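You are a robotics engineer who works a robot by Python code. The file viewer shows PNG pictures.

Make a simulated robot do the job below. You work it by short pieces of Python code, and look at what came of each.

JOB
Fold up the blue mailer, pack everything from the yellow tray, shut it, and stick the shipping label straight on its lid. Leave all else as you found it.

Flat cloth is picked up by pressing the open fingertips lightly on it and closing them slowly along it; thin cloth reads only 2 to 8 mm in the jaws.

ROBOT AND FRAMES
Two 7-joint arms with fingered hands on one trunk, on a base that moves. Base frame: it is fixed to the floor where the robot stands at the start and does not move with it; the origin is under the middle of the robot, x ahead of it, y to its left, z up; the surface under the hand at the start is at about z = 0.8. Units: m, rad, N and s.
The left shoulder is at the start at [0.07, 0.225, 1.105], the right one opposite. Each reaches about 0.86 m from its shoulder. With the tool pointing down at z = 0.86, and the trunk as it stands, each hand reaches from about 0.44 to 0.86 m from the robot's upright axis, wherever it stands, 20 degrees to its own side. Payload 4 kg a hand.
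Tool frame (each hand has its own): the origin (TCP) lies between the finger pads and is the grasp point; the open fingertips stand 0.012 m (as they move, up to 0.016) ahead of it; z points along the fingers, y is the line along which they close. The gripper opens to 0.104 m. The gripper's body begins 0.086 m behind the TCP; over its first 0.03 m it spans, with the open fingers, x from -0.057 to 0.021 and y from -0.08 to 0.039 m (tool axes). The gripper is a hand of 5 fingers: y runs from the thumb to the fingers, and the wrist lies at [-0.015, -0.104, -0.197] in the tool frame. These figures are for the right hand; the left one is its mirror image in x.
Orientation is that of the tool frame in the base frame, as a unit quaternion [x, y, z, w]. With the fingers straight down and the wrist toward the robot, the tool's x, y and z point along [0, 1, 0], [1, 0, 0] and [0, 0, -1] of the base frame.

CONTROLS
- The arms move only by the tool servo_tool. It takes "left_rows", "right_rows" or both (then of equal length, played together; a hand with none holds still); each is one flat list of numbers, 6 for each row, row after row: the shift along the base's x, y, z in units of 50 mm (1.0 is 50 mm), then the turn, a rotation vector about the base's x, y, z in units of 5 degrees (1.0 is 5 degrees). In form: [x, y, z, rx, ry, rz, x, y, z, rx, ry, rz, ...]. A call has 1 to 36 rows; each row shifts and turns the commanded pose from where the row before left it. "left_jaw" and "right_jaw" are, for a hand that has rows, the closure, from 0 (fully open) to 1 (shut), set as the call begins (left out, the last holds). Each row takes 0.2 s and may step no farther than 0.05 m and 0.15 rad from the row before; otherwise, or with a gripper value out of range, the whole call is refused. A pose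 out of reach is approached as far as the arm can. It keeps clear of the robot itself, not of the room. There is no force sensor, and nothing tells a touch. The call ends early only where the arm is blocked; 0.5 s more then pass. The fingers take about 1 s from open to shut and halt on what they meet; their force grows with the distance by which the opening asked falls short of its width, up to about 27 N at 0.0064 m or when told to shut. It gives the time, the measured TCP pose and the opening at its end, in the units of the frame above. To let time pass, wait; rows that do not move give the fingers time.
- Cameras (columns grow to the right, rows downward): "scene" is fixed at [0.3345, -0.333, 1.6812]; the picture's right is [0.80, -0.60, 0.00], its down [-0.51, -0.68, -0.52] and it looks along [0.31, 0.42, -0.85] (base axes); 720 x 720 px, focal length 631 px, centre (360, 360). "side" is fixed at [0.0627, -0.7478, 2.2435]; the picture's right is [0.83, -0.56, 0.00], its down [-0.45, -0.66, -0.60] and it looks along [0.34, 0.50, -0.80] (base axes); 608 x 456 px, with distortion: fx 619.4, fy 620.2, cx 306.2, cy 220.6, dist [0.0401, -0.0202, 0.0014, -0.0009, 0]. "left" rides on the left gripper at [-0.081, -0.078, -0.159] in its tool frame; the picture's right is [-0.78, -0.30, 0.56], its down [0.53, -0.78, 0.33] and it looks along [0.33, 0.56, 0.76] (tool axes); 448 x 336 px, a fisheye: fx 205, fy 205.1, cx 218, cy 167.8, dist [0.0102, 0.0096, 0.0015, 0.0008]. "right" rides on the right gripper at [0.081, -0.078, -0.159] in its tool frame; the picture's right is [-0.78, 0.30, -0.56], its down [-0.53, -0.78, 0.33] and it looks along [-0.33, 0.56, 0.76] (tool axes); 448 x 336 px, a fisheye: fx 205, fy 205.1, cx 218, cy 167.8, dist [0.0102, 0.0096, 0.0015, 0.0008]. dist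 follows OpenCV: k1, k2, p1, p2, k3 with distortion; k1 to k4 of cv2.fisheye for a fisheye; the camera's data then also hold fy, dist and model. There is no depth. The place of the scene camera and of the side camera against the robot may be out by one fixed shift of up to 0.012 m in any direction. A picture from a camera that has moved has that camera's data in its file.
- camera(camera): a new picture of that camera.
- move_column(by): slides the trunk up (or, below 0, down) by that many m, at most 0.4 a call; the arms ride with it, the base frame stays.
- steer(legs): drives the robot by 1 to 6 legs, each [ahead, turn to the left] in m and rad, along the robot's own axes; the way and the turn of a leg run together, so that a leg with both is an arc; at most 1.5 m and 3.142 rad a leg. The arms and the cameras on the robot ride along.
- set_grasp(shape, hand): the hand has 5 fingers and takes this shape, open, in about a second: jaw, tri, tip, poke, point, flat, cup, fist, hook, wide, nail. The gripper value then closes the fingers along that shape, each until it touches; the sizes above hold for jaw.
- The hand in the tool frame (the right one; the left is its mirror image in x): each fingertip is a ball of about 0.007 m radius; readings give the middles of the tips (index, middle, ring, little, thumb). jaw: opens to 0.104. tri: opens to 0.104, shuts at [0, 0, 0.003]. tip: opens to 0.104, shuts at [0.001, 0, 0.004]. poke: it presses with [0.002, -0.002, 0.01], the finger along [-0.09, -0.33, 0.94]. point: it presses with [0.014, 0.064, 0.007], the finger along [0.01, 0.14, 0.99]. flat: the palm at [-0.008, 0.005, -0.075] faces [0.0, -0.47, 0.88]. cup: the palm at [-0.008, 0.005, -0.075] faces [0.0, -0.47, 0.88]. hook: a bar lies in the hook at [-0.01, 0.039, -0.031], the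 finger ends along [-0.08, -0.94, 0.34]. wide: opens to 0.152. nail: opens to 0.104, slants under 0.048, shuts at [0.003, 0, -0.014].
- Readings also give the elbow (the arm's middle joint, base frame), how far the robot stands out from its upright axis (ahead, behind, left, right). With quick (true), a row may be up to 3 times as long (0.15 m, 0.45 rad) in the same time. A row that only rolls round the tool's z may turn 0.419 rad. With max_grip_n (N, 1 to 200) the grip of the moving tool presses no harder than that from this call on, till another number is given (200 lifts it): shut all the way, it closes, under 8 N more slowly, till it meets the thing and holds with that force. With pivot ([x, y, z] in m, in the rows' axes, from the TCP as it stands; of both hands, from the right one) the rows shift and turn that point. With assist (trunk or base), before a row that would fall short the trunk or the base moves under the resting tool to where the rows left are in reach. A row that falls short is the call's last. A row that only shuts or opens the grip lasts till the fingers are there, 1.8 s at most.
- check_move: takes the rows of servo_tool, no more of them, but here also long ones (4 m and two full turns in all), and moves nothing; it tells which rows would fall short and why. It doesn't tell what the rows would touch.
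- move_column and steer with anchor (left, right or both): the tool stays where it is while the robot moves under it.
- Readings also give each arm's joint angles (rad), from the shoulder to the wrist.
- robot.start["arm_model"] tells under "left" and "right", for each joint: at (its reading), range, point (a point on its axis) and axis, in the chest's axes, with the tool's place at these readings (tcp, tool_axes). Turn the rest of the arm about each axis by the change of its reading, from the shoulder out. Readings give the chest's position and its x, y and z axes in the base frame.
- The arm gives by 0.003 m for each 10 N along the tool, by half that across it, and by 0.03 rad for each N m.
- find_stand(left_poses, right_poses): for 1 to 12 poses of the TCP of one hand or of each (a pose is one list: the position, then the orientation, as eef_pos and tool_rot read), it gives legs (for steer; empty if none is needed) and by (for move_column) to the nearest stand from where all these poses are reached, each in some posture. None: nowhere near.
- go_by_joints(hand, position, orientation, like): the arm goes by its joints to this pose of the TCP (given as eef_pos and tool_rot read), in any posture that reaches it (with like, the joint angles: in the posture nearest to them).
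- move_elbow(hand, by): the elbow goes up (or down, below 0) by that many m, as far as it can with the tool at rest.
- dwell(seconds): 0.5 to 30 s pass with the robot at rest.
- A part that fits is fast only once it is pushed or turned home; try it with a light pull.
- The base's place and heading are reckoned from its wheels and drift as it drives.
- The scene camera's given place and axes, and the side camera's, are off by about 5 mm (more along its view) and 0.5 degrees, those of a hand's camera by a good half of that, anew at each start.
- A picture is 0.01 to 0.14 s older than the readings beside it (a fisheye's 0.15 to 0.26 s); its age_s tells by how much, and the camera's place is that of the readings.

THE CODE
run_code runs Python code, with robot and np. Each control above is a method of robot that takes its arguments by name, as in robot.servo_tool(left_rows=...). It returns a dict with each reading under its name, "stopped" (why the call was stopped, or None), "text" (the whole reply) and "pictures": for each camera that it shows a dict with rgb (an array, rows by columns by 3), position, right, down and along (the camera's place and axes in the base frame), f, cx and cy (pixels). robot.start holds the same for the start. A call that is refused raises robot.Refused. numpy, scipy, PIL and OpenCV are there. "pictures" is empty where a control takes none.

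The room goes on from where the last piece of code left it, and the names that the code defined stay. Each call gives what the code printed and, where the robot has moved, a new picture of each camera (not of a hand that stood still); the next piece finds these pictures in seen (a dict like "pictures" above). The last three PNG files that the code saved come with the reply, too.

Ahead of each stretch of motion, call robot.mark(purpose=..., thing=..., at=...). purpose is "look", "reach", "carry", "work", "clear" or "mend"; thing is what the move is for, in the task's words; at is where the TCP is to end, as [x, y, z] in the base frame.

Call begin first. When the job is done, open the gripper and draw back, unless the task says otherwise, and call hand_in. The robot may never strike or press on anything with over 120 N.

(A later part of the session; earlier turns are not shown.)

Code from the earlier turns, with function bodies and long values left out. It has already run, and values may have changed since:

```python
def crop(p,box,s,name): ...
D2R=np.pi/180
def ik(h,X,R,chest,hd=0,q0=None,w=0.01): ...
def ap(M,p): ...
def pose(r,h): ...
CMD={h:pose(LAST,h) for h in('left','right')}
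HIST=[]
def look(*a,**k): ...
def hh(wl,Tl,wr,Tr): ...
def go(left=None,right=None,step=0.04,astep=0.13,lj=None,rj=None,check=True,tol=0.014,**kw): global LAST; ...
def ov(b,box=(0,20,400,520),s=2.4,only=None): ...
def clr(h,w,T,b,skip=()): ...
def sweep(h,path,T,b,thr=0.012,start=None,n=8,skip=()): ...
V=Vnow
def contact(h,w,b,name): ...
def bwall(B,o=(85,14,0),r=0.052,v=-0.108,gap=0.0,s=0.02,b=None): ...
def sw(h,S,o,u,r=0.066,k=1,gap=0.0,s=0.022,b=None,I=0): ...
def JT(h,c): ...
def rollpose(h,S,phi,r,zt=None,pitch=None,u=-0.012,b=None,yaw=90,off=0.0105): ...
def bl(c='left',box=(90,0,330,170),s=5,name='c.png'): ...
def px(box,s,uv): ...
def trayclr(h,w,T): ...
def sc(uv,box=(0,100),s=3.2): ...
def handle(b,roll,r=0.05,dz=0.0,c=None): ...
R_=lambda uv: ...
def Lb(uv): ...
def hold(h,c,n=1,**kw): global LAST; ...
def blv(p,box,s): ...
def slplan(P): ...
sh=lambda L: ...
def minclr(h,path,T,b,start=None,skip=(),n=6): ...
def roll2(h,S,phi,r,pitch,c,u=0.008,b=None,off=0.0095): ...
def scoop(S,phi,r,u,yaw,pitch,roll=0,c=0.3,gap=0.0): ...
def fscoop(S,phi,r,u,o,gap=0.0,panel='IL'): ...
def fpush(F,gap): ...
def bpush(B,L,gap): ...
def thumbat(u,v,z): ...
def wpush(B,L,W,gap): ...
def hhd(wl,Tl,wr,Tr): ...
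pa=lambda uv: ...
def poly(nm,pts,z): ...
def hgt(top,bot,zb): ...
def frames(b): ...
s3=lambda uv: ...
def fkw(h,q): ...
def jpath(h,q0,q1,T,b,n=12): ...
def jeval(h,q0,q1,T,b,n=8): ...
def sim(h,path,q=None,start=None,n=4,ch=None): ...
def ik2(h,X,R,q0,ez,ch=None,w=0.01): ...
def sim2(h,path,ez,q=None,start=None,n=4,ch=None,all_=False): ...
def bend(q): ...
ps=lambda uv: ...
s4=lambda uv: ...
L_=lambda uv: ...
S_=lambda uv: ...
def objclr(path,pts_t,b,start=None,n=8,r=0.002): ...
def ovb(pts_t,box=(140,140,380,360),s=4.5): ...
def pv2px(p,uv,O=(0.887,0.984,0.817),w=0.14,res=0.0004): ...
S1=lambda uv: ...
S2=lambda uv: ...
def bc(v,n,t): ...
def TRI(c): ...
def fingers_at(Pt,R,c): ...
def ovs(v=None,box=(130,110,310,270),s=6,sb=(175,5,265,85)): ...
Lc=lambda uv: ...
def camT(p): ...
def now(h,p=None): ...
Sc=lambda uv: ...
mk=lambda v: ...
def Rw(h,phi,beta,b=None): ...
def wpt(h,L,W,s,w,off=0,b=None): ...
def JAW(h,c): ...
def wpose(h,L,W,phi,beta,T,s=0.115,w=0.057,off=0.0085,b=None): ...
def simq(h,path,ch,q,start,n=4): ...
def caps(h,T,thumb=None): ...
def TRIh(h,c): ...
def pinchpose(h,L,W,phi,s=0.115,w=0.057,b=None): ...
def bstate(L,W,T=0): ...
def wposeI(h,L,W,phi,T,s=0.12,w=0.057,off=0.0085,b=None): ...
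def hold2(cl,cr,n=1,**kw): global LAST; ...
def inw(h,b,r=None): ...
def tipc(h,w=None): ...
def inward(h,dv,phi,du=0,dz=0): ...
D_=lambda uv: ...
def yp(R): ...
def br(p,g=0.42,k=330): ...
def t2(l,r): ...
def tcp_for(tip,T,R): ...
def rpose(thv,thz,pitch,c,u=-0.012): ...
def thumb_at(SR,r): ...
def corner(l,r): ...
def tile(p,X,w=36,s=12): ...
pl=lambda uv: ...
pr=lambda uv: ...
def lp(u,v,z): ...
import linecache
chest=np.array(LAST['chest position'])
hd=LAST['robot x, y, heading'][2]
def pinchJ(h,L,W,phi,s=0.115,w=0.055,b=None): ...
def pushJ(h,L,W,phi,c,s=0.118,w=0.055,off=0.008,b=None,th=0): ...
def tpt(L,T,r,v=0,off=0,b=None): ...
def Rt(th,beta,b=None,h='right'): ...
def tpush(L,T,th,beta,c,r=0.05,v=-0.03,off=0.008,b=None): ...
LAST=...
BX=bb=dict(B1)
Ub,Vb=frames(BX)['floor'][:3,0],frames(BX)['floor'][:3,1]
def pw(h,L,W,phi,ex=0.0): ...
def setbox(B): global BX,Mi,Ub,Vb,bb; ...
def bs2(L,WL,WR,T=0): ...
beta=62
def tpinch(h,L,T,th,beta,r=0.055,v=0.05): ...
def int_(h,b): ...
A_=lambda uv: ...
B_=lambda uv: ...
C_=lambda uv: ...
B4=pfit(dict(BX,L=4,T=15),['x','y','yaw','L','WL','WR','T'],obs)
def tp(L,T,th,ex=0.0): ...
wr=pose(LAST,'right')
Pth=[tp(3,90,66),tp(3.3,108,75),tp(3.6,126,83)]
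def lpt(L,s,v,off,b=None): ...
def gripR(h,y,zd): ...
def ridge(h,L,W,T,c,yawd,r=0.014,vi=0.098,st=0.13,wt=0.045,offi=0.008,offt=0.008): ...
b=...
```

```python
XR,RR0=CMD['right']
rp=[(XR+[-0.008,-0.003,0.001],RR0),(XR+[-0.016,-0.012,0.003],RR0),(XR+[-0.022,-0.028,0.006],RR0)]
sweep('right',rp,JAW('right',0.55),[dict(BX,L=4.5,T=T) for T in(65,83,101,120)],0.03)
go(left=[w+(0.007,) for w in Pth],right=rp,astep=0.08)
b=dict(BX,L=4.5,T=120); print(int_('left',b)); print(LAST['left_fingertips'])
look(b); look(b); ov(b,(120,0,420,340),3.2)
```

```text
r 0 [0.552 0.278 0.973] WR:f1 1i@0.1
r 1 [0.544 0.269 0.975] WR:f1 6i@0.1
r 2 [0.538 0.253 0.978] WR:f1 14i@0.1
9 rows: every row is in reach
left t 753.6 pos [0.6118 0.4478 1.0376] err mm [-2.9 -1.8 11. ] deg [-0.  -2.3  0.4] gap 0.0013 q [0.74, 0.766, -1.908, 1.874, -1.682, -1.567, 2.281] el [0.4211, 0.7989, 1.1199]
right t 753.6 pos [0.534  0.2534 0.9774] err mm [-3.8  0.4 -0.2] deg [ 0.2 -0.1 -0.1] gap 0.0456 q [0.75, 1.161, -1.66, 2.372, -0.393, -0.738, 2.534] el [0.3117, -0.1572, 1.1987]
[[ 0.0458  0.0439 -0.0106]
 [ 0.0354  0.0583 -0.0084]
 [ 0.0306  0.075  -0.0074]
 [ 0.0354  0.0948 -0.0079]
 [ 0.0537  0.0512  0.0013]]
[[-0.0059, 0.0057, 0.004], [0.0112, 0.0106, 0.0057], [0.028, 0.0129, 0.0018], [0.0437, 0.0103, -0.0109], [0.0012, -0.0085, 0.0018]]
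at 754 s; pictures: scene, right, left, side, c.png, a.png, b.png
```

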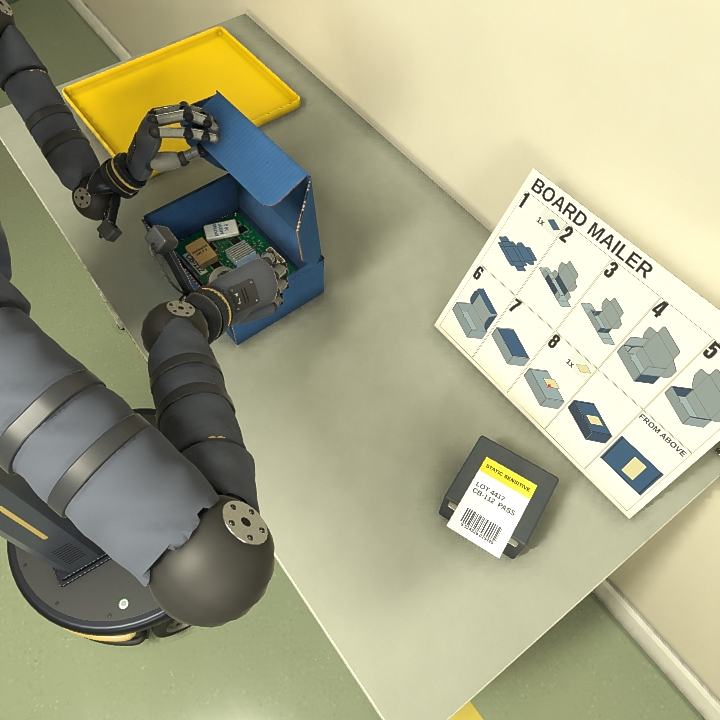

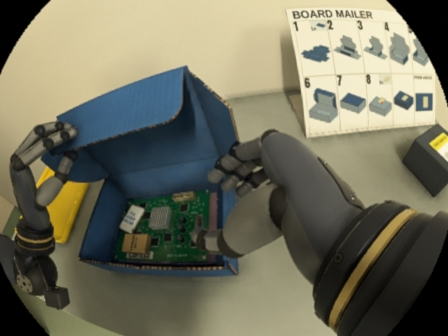

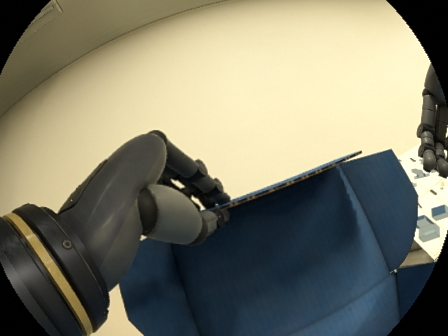

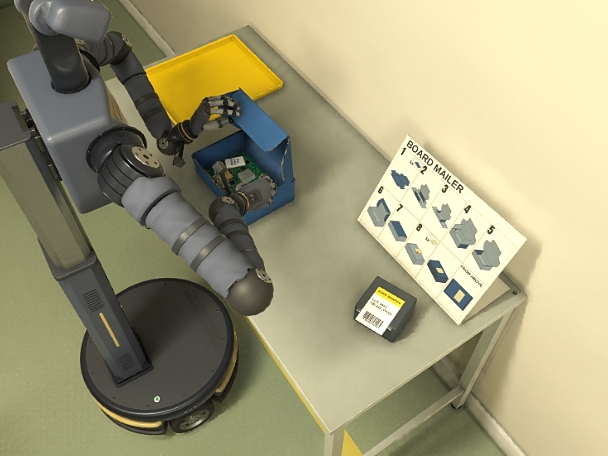

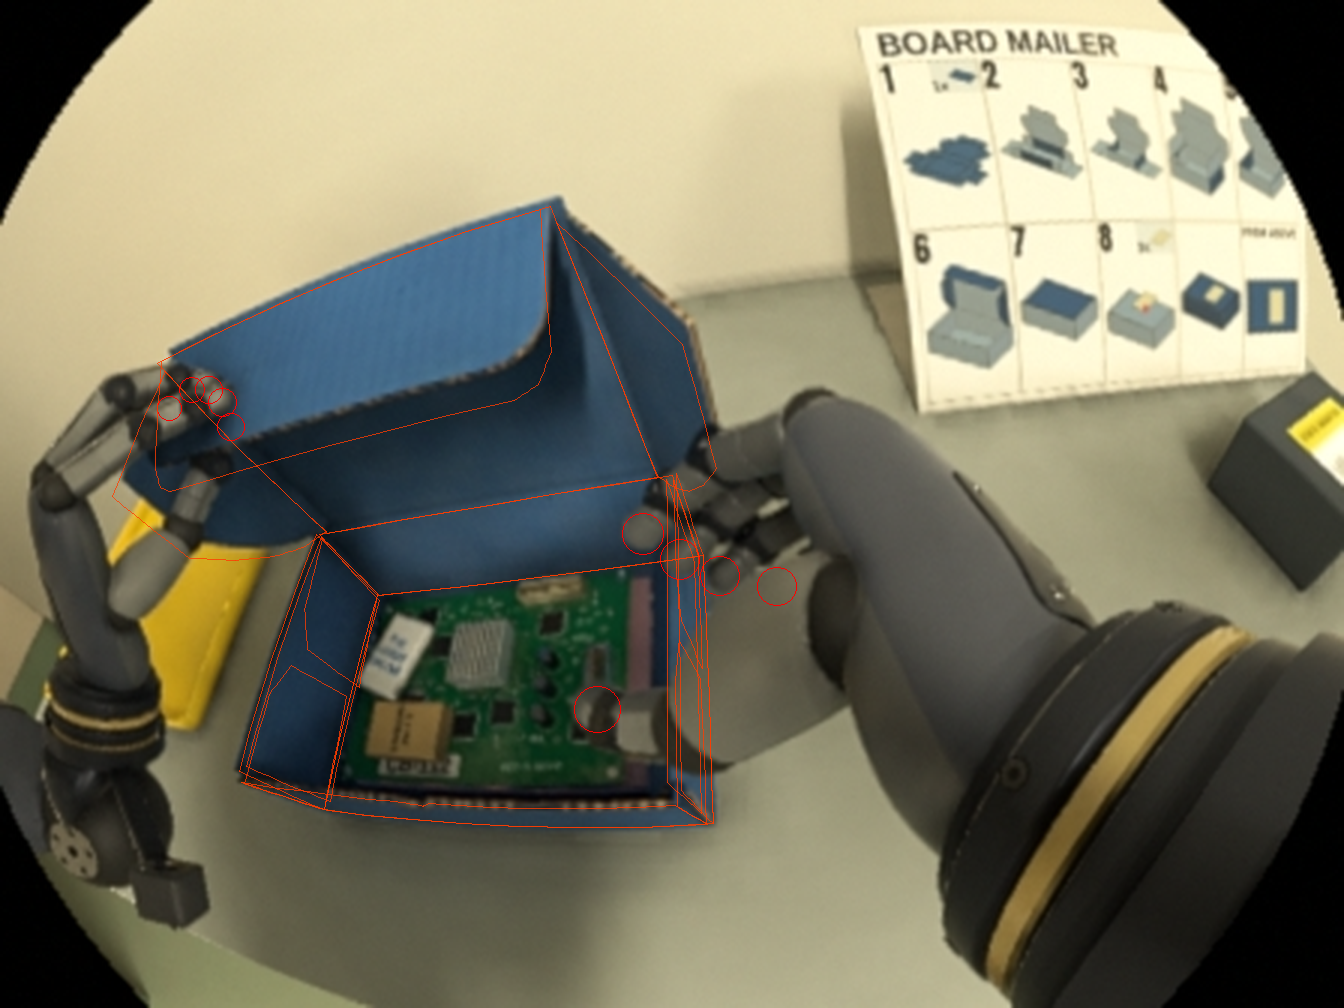

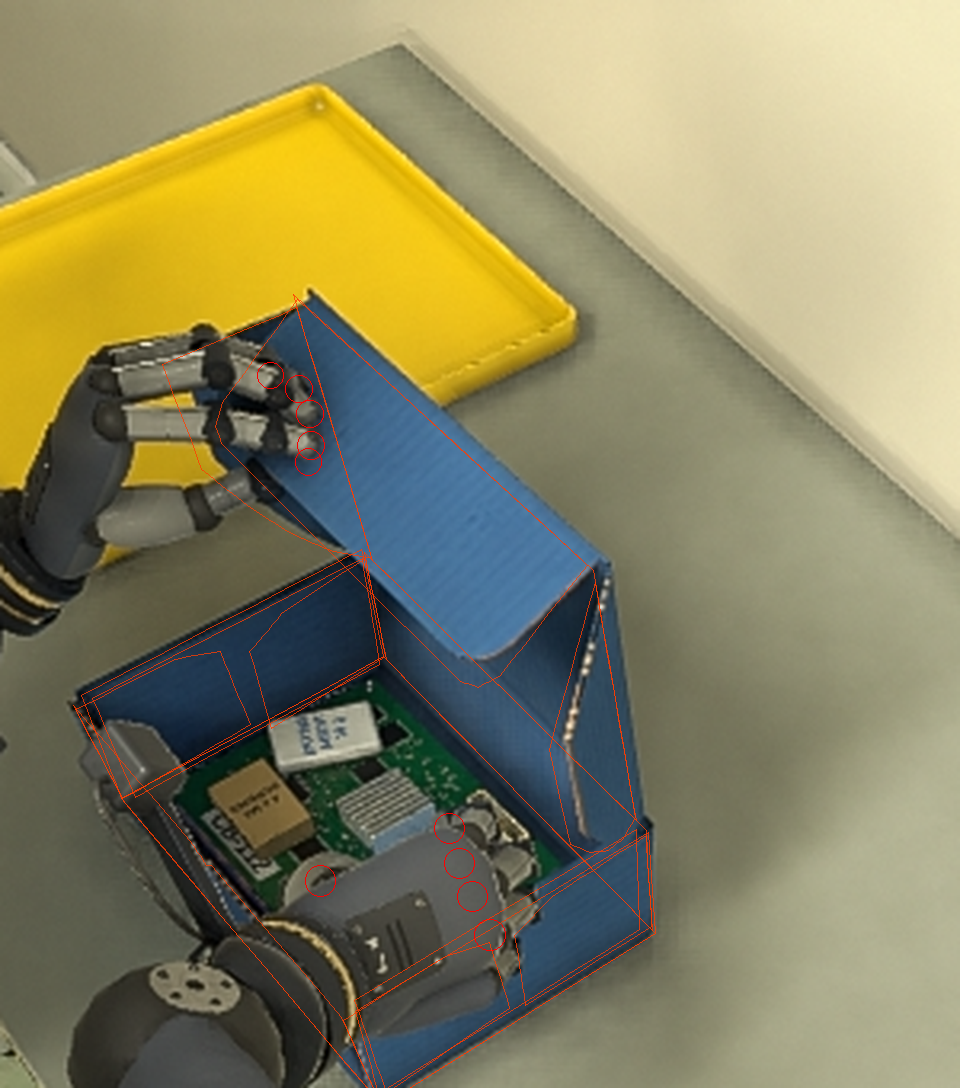

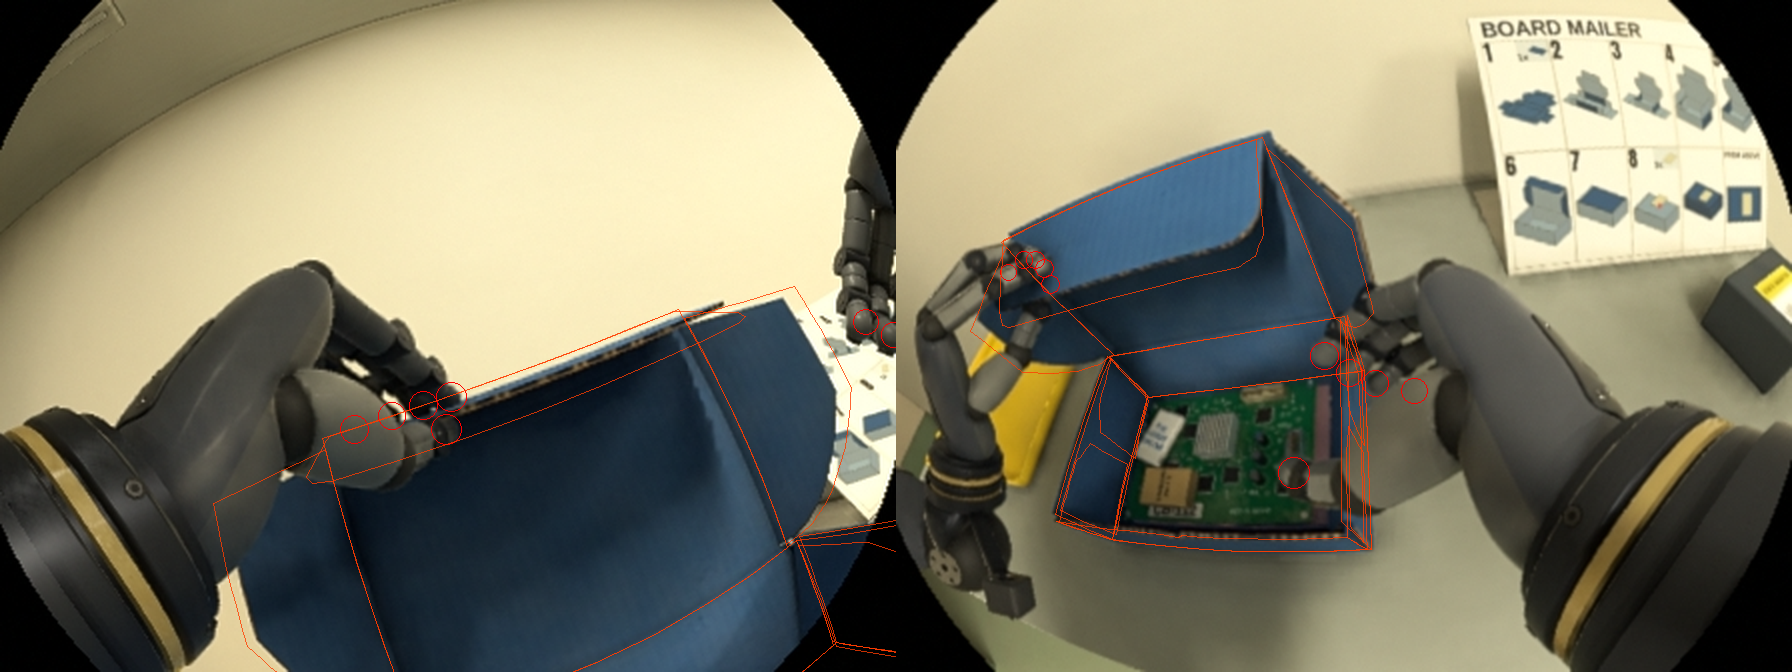

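```python
w1=tp(3.3,108,78); w2=tp(3,88,68); w3=(tp(3,80,62)[0]-tp(3,80,62)[1][:,2]*0.045+[0,0.012,0],Rt(60,56,None,'left'))
sweep('left',[w1,w2,w3],JAW('left',0.48),[dict(BX,L=2,T=T) for T in(112,80,58,58)],0.03,start=pose(LAST,'left'))
robot.mark(purpose='clear',thing="tuck flap of the mailer's lid",at=[float(x) for x in w3[0]])
go(left=[w1+(0.006,),w2+(0.007,),w3+(0.02,)],lj=0.48,astep=0.1,tol=0.02)
b=dict(BX,L=0,T=58); print(int_('left',b))
look(b); look(b); ov(b,(120,0,420,340),3.2)
```

```text
l 0 [0.607 0.449 1.042] T:f1 -2o@1.0
l 1 [0.605 0.449 1.061] T:f0 -4o@1.0
l 2 [0.569 0.48  1.087] T:f0 -3o@0.1
9 rows: every row is in reach
left t 756.4 pos [0.5697 0.4805 1.0885] err mm [0.7 0.2 1. ] deg [-0.3  0.3 -0. ] gap 0.0543 q [0.836, 1.127, -1.937, 2.409, -1.363, -1.279, 2.3] el [0.3685, 0.8768, 1.1997]
[[ 0.1007  0.0787 -0.004 ]
 [ 0.091   0.0933 -0.0044]
 [ 0.0836  0.1078 -0.0058]
 [ 0.0855  0.1281 -0.008 ]
 [ 0.0944  0.0841  0.0643]]
at 756 s; pictures: scene, left, side, c.png, a.png, b.png
```

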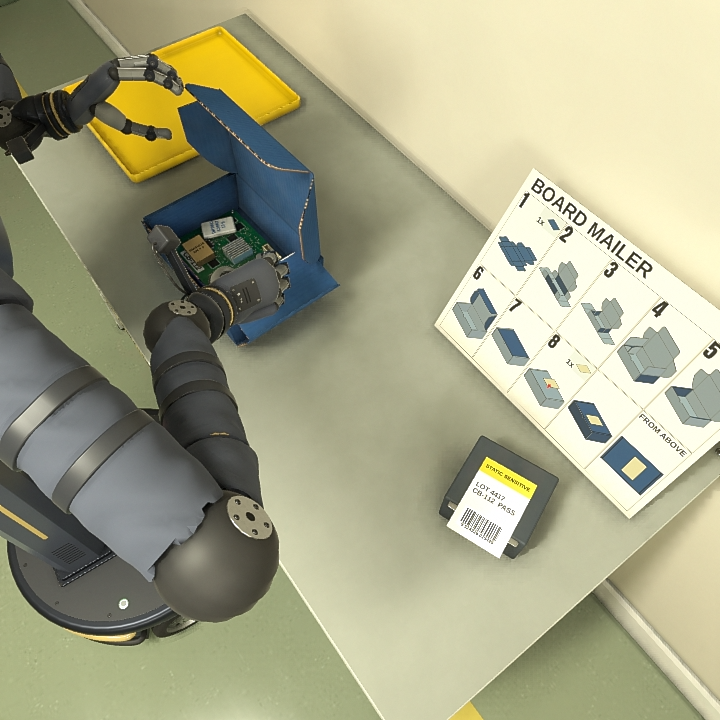

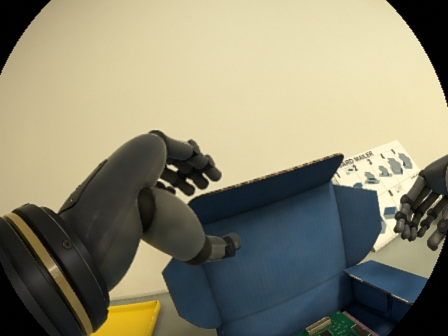

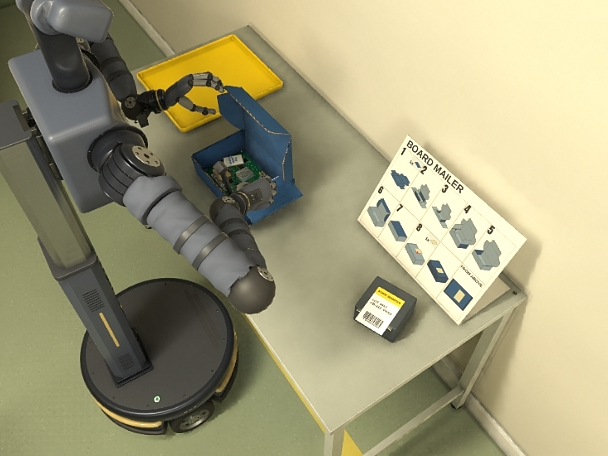

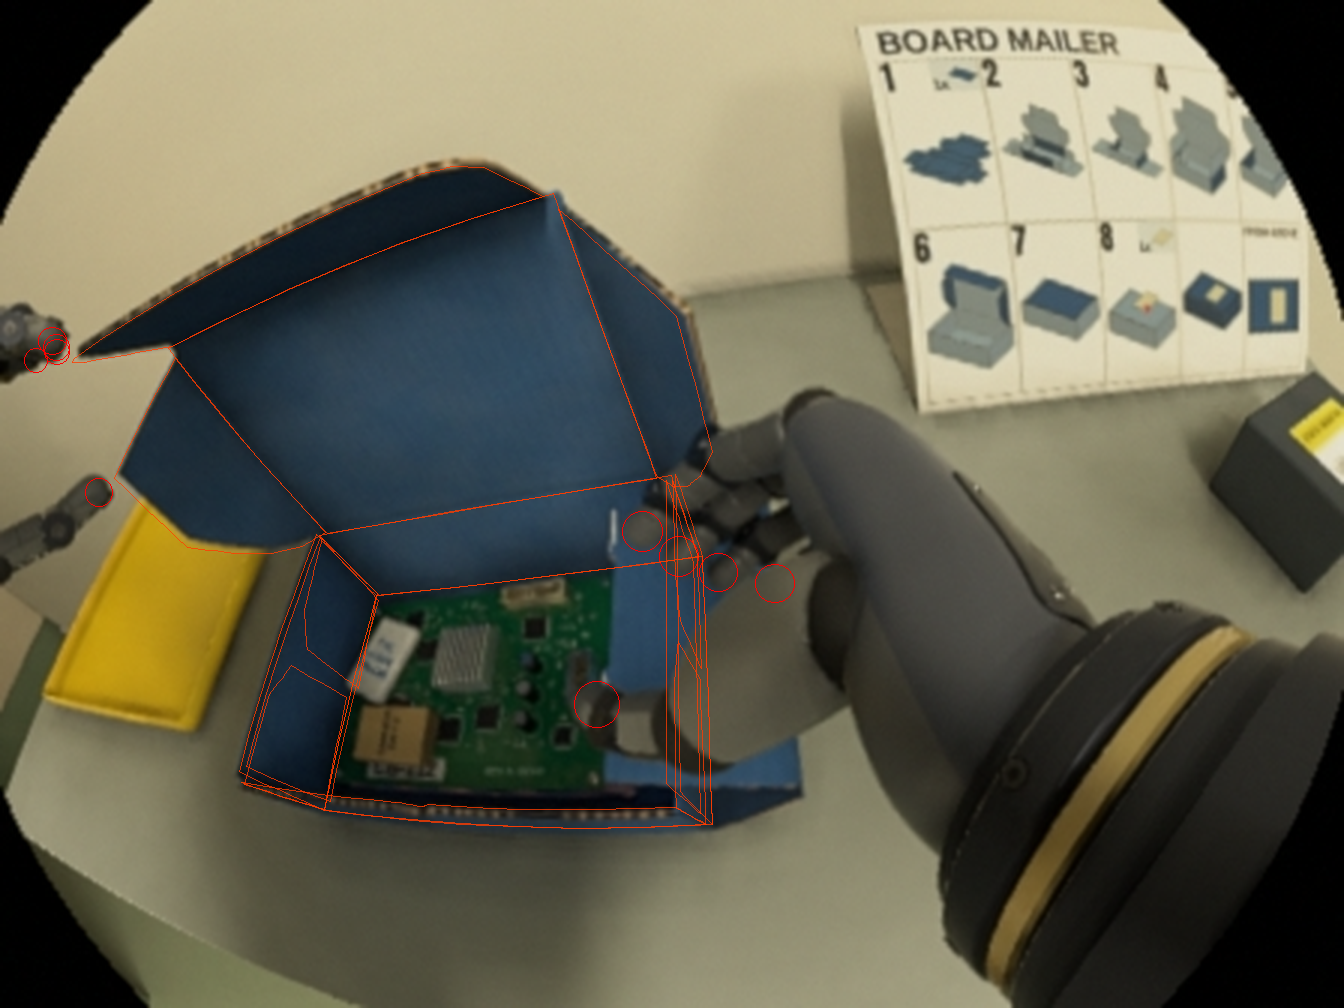

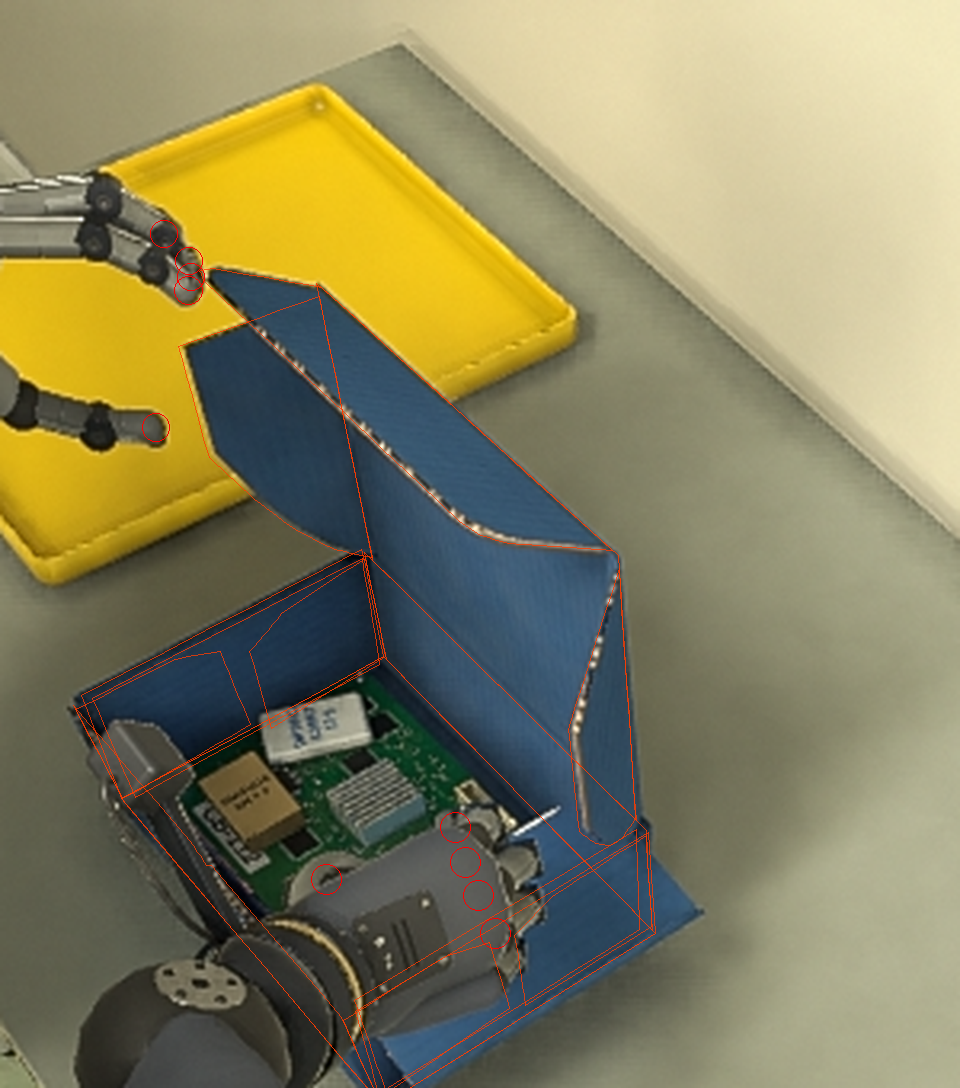

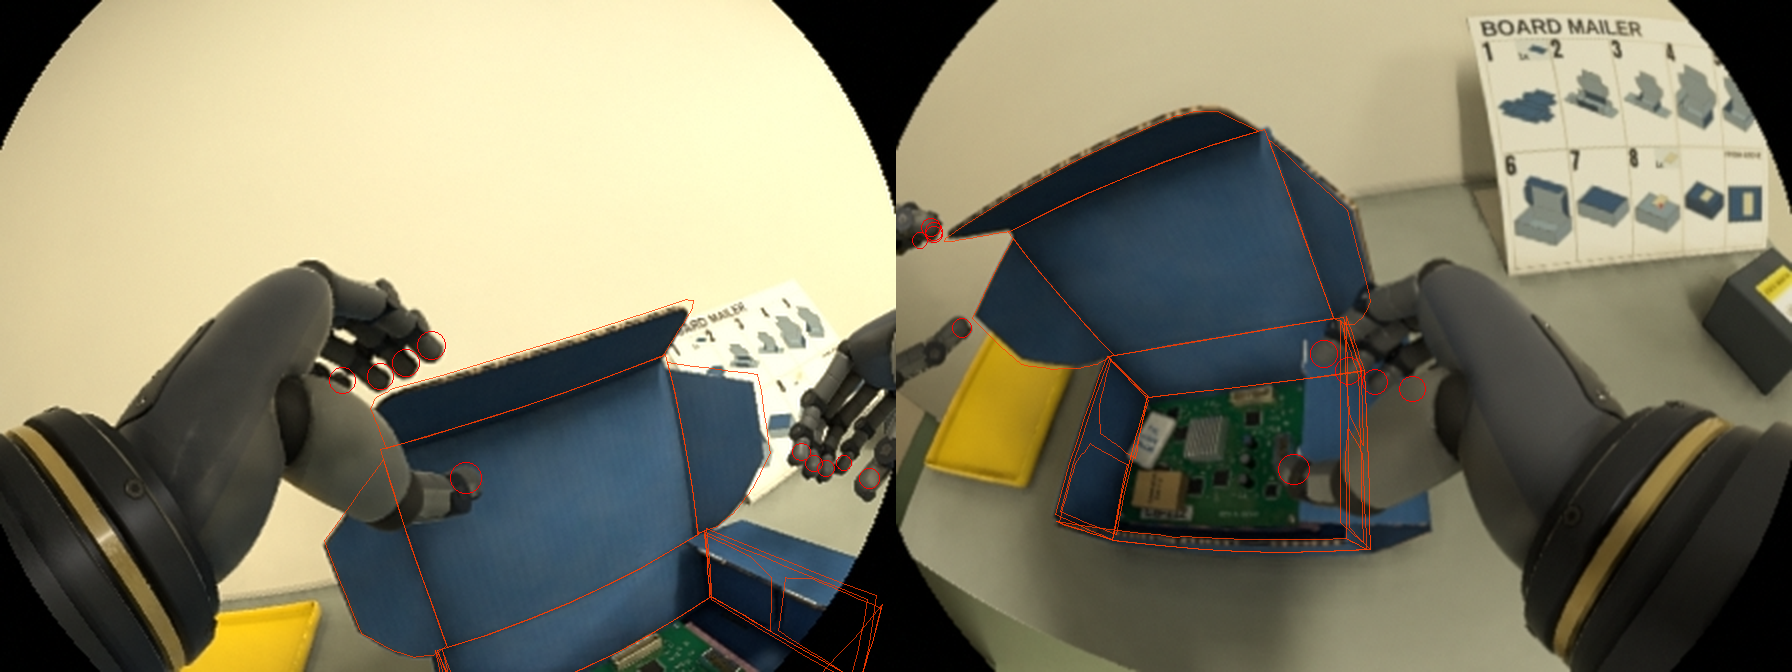

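```python
look()
crop(br(V['right'],0.6,300),(60,140,290,300),5.5,'a.png'); crop(br(V['left'],0.6,300),(260,230,448,336),6.5,'b.png'); crop(V['scene'],(130,150,370,360),5,'c.png')
```

```text
at 756 s; pictures: a.png, b.png, c.png
```

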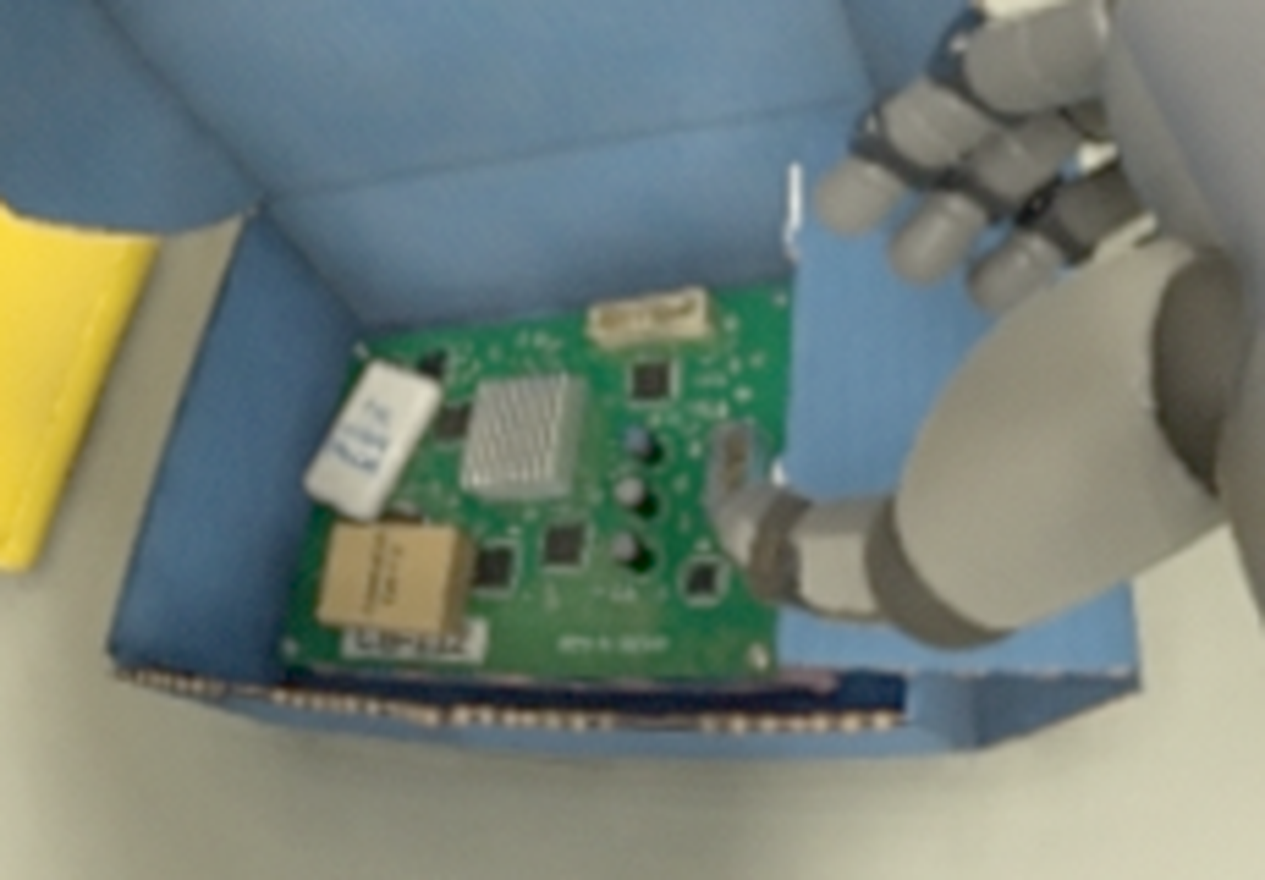

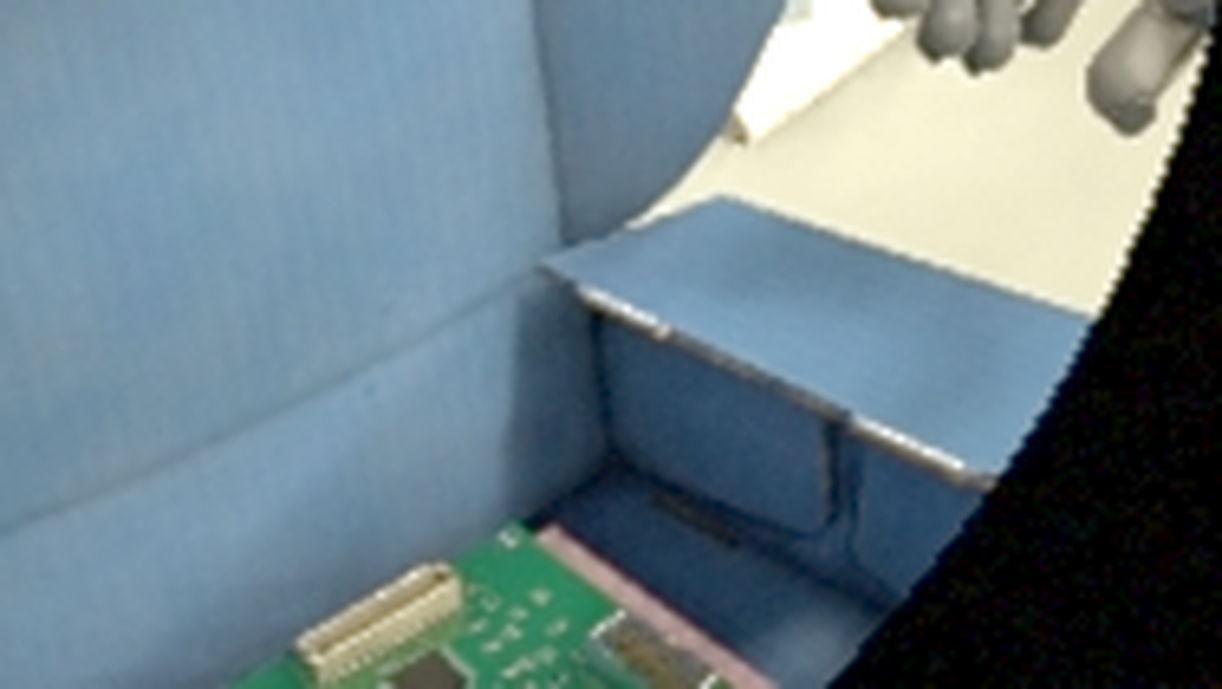

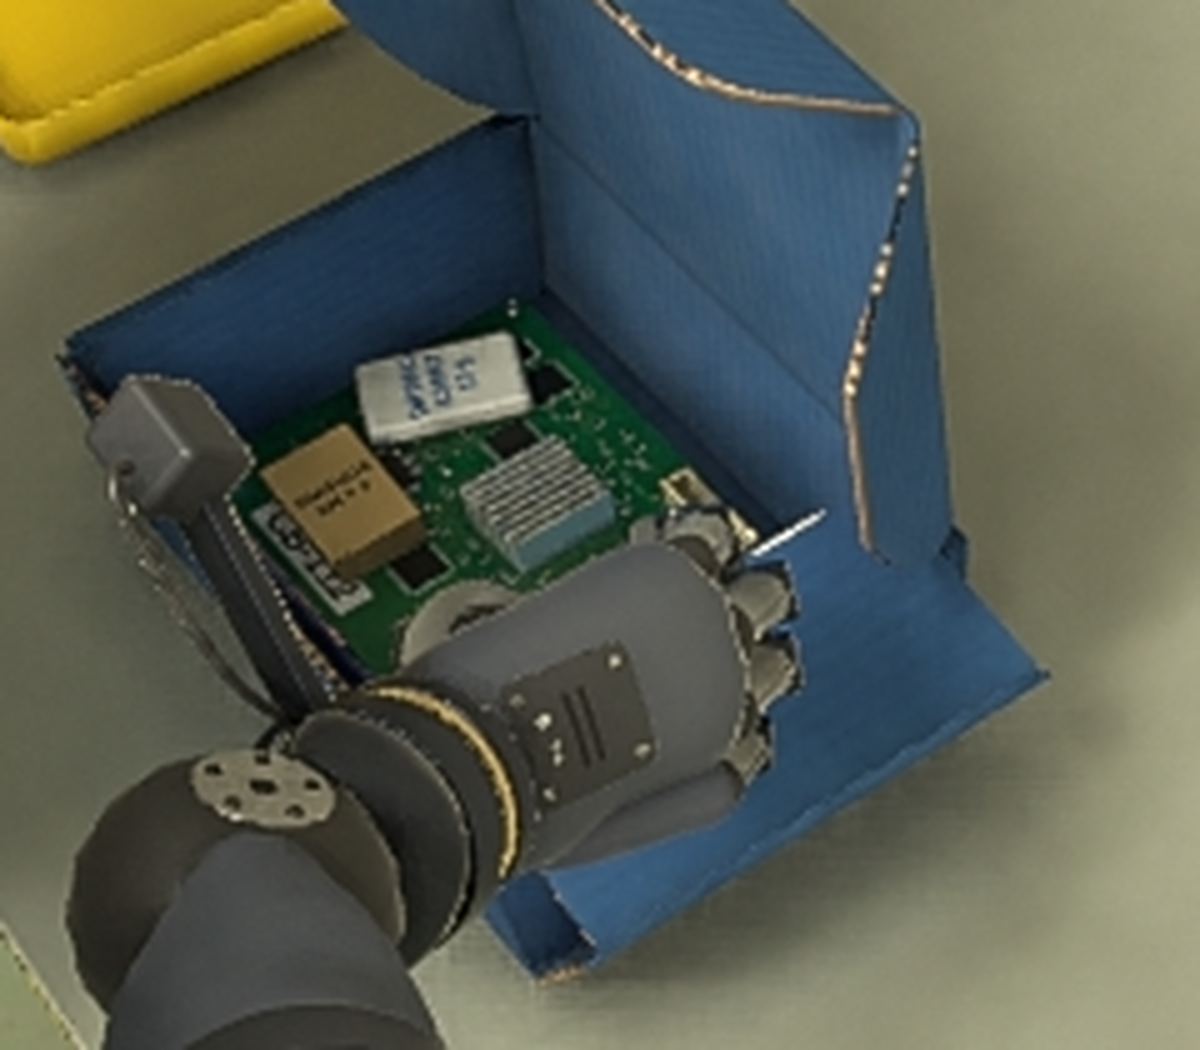

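```python
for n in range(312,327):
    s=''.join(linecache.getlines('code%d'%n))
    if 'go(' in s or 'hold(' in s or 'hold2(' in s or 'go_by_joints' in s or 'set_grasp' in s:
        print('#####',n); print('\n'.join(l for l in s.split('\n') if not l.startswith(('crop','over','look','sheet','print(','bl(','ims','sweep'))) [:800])
for i,(r,v) in enumerate(HIST):
    if 600<r['time_s']<716:
        o=[]
        for h in('left','right'):
            X,R=pose(r,h); o.append('%s %s %s g%.3f %s'%(h[0],np.round(X,3),yp(R),r[h+'_finger_gap'],r[h+'_shape']))
        print(i,r['time_s'],*o)
```

```text
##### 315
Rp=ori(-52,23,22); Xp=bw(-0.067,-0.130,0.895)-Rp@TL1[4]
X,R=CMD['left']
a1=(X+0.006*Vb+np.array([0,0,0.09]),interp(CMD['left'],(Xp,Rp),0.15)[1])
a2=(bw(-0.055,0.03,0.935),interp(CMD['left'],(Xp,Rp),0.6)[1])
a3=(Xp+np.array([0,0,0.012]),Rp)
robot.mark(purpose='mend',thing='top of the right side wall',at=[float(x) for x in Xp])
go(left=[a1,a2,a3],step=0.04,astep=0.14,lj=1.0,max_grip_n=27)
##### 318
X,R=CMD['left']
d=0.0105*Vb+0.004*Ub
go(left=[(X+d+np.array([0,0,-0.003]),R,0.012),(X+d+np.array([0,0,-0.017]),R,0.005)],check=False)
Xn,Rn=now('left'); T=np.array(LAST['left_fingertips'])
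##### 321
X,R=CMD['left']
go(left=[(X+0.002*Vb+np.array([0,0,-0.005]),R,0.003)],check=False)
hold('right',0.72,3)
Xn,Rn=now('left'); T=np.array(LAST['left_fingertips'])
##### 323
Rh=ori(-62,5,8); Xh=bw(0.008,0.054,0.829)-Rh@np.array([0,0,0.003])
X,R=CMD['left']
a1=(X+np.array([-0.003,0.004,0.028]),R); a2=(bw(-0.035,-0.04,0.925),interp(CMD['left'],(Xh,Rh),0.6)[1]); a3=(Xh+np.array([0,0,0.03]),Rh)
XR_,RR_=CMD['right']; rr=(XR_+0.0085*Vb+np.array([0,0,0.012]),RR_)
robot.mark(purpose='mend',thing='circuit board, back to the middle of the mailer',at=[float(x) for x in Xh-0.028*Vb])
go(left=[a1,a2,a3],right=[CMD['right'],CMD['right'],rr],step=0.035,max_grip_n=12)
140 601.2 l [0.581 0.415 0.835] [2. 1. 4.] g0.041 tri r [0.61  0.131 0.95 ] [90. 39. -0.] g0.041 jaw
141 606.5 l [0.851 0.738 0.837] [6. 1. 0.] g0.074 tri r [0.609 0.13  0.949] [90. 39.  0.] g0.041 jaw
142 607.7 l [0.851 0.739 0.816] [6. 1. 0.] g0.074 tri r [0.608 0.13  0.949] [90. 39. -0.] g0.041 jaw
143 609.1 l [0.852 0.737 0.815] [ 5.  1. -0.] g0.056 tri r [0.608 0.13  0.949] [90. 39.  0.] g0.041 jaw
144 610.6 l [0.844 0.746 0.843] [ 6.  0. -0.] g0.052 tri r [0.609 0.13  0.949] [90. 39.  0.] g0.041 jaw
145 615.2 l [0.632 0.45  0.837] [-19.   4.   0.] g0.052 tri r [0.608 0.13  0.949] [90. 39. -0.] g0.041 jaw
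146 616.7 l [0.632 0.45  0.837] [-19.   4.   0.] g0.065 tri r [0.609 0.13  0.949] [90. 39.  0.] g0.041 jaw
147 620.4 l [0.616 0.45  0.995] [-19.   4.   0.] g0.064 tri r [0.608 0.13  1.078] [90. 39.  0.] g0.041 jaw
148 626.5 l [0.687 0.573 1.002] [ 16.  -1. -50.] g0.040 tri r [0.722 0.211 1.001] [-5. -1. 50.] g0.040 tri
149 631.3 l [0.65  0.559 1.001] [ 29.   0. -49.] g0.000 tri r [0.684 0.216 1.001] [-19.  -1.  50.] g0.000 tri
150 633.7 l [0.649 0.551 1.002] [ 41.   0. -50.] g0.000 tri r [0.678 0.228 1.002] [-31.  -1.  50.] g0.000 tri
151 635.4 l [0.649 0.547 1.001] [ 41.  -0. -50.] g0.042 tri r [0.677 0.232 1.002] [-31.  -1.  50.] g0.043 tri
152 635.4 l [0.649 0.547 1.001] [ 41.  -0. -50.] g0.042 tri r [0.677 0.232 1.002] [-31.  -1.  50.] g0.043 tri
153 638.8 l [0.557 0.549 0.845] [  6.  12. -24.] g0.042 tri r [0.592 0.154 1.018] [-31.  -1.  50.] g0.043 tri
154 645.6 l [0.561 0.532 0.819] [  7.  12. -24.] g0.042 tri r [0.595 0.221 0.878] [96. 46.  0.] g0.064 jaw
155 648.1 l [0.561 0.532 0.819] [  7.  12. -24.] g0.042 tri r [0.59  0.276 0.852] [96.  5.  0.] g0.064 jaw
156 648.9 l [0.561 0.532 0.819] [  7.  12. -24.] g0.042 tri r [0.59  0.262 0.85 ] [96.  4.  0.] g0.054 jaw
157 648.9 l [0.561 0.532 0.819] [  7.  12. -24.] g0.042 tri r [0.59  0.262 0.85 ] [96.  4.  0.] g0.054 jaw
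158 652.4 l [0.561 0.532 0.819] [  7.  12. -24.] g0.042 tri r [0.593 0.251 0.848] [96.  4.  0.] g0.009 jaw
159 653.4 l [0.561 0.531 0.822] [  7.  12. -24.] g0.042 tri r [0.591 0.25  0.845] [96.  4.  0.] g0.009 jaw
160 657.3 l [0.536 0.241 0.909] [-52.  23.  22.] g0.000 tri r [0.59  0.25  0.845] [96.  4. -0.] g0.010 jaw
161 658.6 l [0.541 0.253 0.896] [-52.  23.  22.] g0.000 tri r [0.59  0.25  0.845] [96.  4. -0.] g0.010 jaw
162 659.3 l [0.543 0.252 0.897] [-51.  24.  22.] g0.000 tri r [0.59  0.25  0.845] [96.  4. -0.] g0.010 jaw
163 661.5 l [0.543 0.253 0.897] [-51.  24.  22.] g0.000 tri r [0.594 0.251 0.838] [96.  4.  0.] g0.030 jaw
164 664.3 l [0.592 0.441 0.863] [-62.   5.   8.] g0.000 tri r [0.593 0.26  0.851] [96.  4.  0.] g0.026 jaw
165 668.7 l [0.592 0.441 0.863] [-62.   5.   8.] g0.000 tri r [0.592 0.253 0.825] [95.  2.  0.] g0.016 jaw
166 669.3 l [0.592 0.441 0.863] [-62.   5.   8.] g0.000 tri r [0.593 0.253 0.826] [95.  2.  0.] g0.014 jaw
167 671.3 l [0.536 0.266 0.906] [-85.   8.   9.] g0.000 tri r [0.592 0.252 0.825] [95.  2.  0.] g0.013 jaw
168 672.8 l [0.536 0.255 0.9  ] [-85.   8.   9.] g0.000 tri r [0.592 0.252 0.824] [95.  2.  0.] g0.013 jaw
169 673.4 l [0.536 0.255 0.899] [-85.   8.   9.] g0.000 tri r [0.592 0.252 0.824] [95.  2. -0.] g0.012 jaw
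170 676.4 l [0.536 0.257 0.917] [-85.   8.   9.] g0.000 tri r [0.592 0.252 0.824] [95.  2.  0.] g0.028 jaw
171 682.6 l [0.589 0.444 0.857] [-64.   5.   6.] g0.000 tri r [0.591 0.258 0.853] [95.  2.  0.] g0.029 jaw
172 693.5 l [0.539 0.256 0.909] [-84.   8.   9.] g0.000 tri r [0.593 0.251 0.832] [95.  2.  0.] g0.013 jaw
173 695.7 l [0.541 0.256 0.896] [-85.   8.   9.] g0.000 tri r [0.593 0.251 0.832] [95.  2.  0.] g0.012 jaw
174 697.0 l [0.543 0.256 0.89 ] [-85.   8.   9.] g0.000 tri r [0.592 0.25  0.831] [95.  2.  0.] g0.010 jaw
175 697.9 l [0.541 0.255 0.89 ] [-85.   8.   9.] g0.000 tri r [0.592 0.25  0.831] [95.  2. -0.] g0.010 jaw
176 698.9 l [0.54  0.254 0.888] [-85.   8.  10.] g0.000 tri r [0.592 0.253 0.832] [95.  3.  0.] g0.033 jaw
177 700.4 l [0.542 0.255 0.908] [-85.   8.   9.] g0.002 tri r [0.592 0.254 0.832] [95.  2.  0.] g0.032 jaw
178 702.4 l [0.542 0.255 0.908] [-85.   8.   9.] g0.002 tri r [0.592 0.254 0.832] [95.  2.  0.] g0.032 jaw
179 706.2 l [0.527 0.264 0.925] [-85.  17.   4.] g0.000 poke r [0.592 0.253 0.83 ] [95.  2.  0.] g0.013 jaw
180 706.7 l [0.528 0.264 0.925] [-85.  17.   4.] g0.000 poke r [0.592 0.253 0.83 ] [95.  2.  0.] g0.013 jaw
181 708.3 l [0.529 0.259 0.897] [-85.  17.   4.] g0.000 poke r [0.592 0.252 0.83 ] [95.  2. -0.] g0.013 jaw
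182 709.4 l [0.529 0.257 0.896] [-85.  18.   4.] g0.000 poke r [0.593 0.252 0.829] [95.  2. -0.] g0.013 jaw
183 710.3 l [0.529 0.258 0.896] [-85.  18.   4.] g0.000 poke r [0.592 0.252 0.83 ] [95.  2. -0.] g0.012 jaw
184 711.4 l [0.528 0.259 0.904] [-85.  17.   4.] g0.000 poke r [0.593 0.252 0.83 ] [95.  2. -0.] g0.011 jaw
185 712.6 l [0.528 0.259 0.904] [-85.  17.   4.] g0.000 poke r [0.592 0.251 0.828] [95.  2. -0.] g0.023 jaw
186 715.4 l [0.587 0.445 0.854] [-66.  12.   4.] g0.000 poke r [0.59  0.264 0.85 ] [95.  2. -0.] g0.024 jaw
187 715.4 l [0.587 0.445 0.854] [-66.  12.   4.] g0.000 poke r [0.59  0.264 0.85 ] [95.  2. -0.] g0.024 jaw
at 756 s; pictures: none, as the robot has not moved
```

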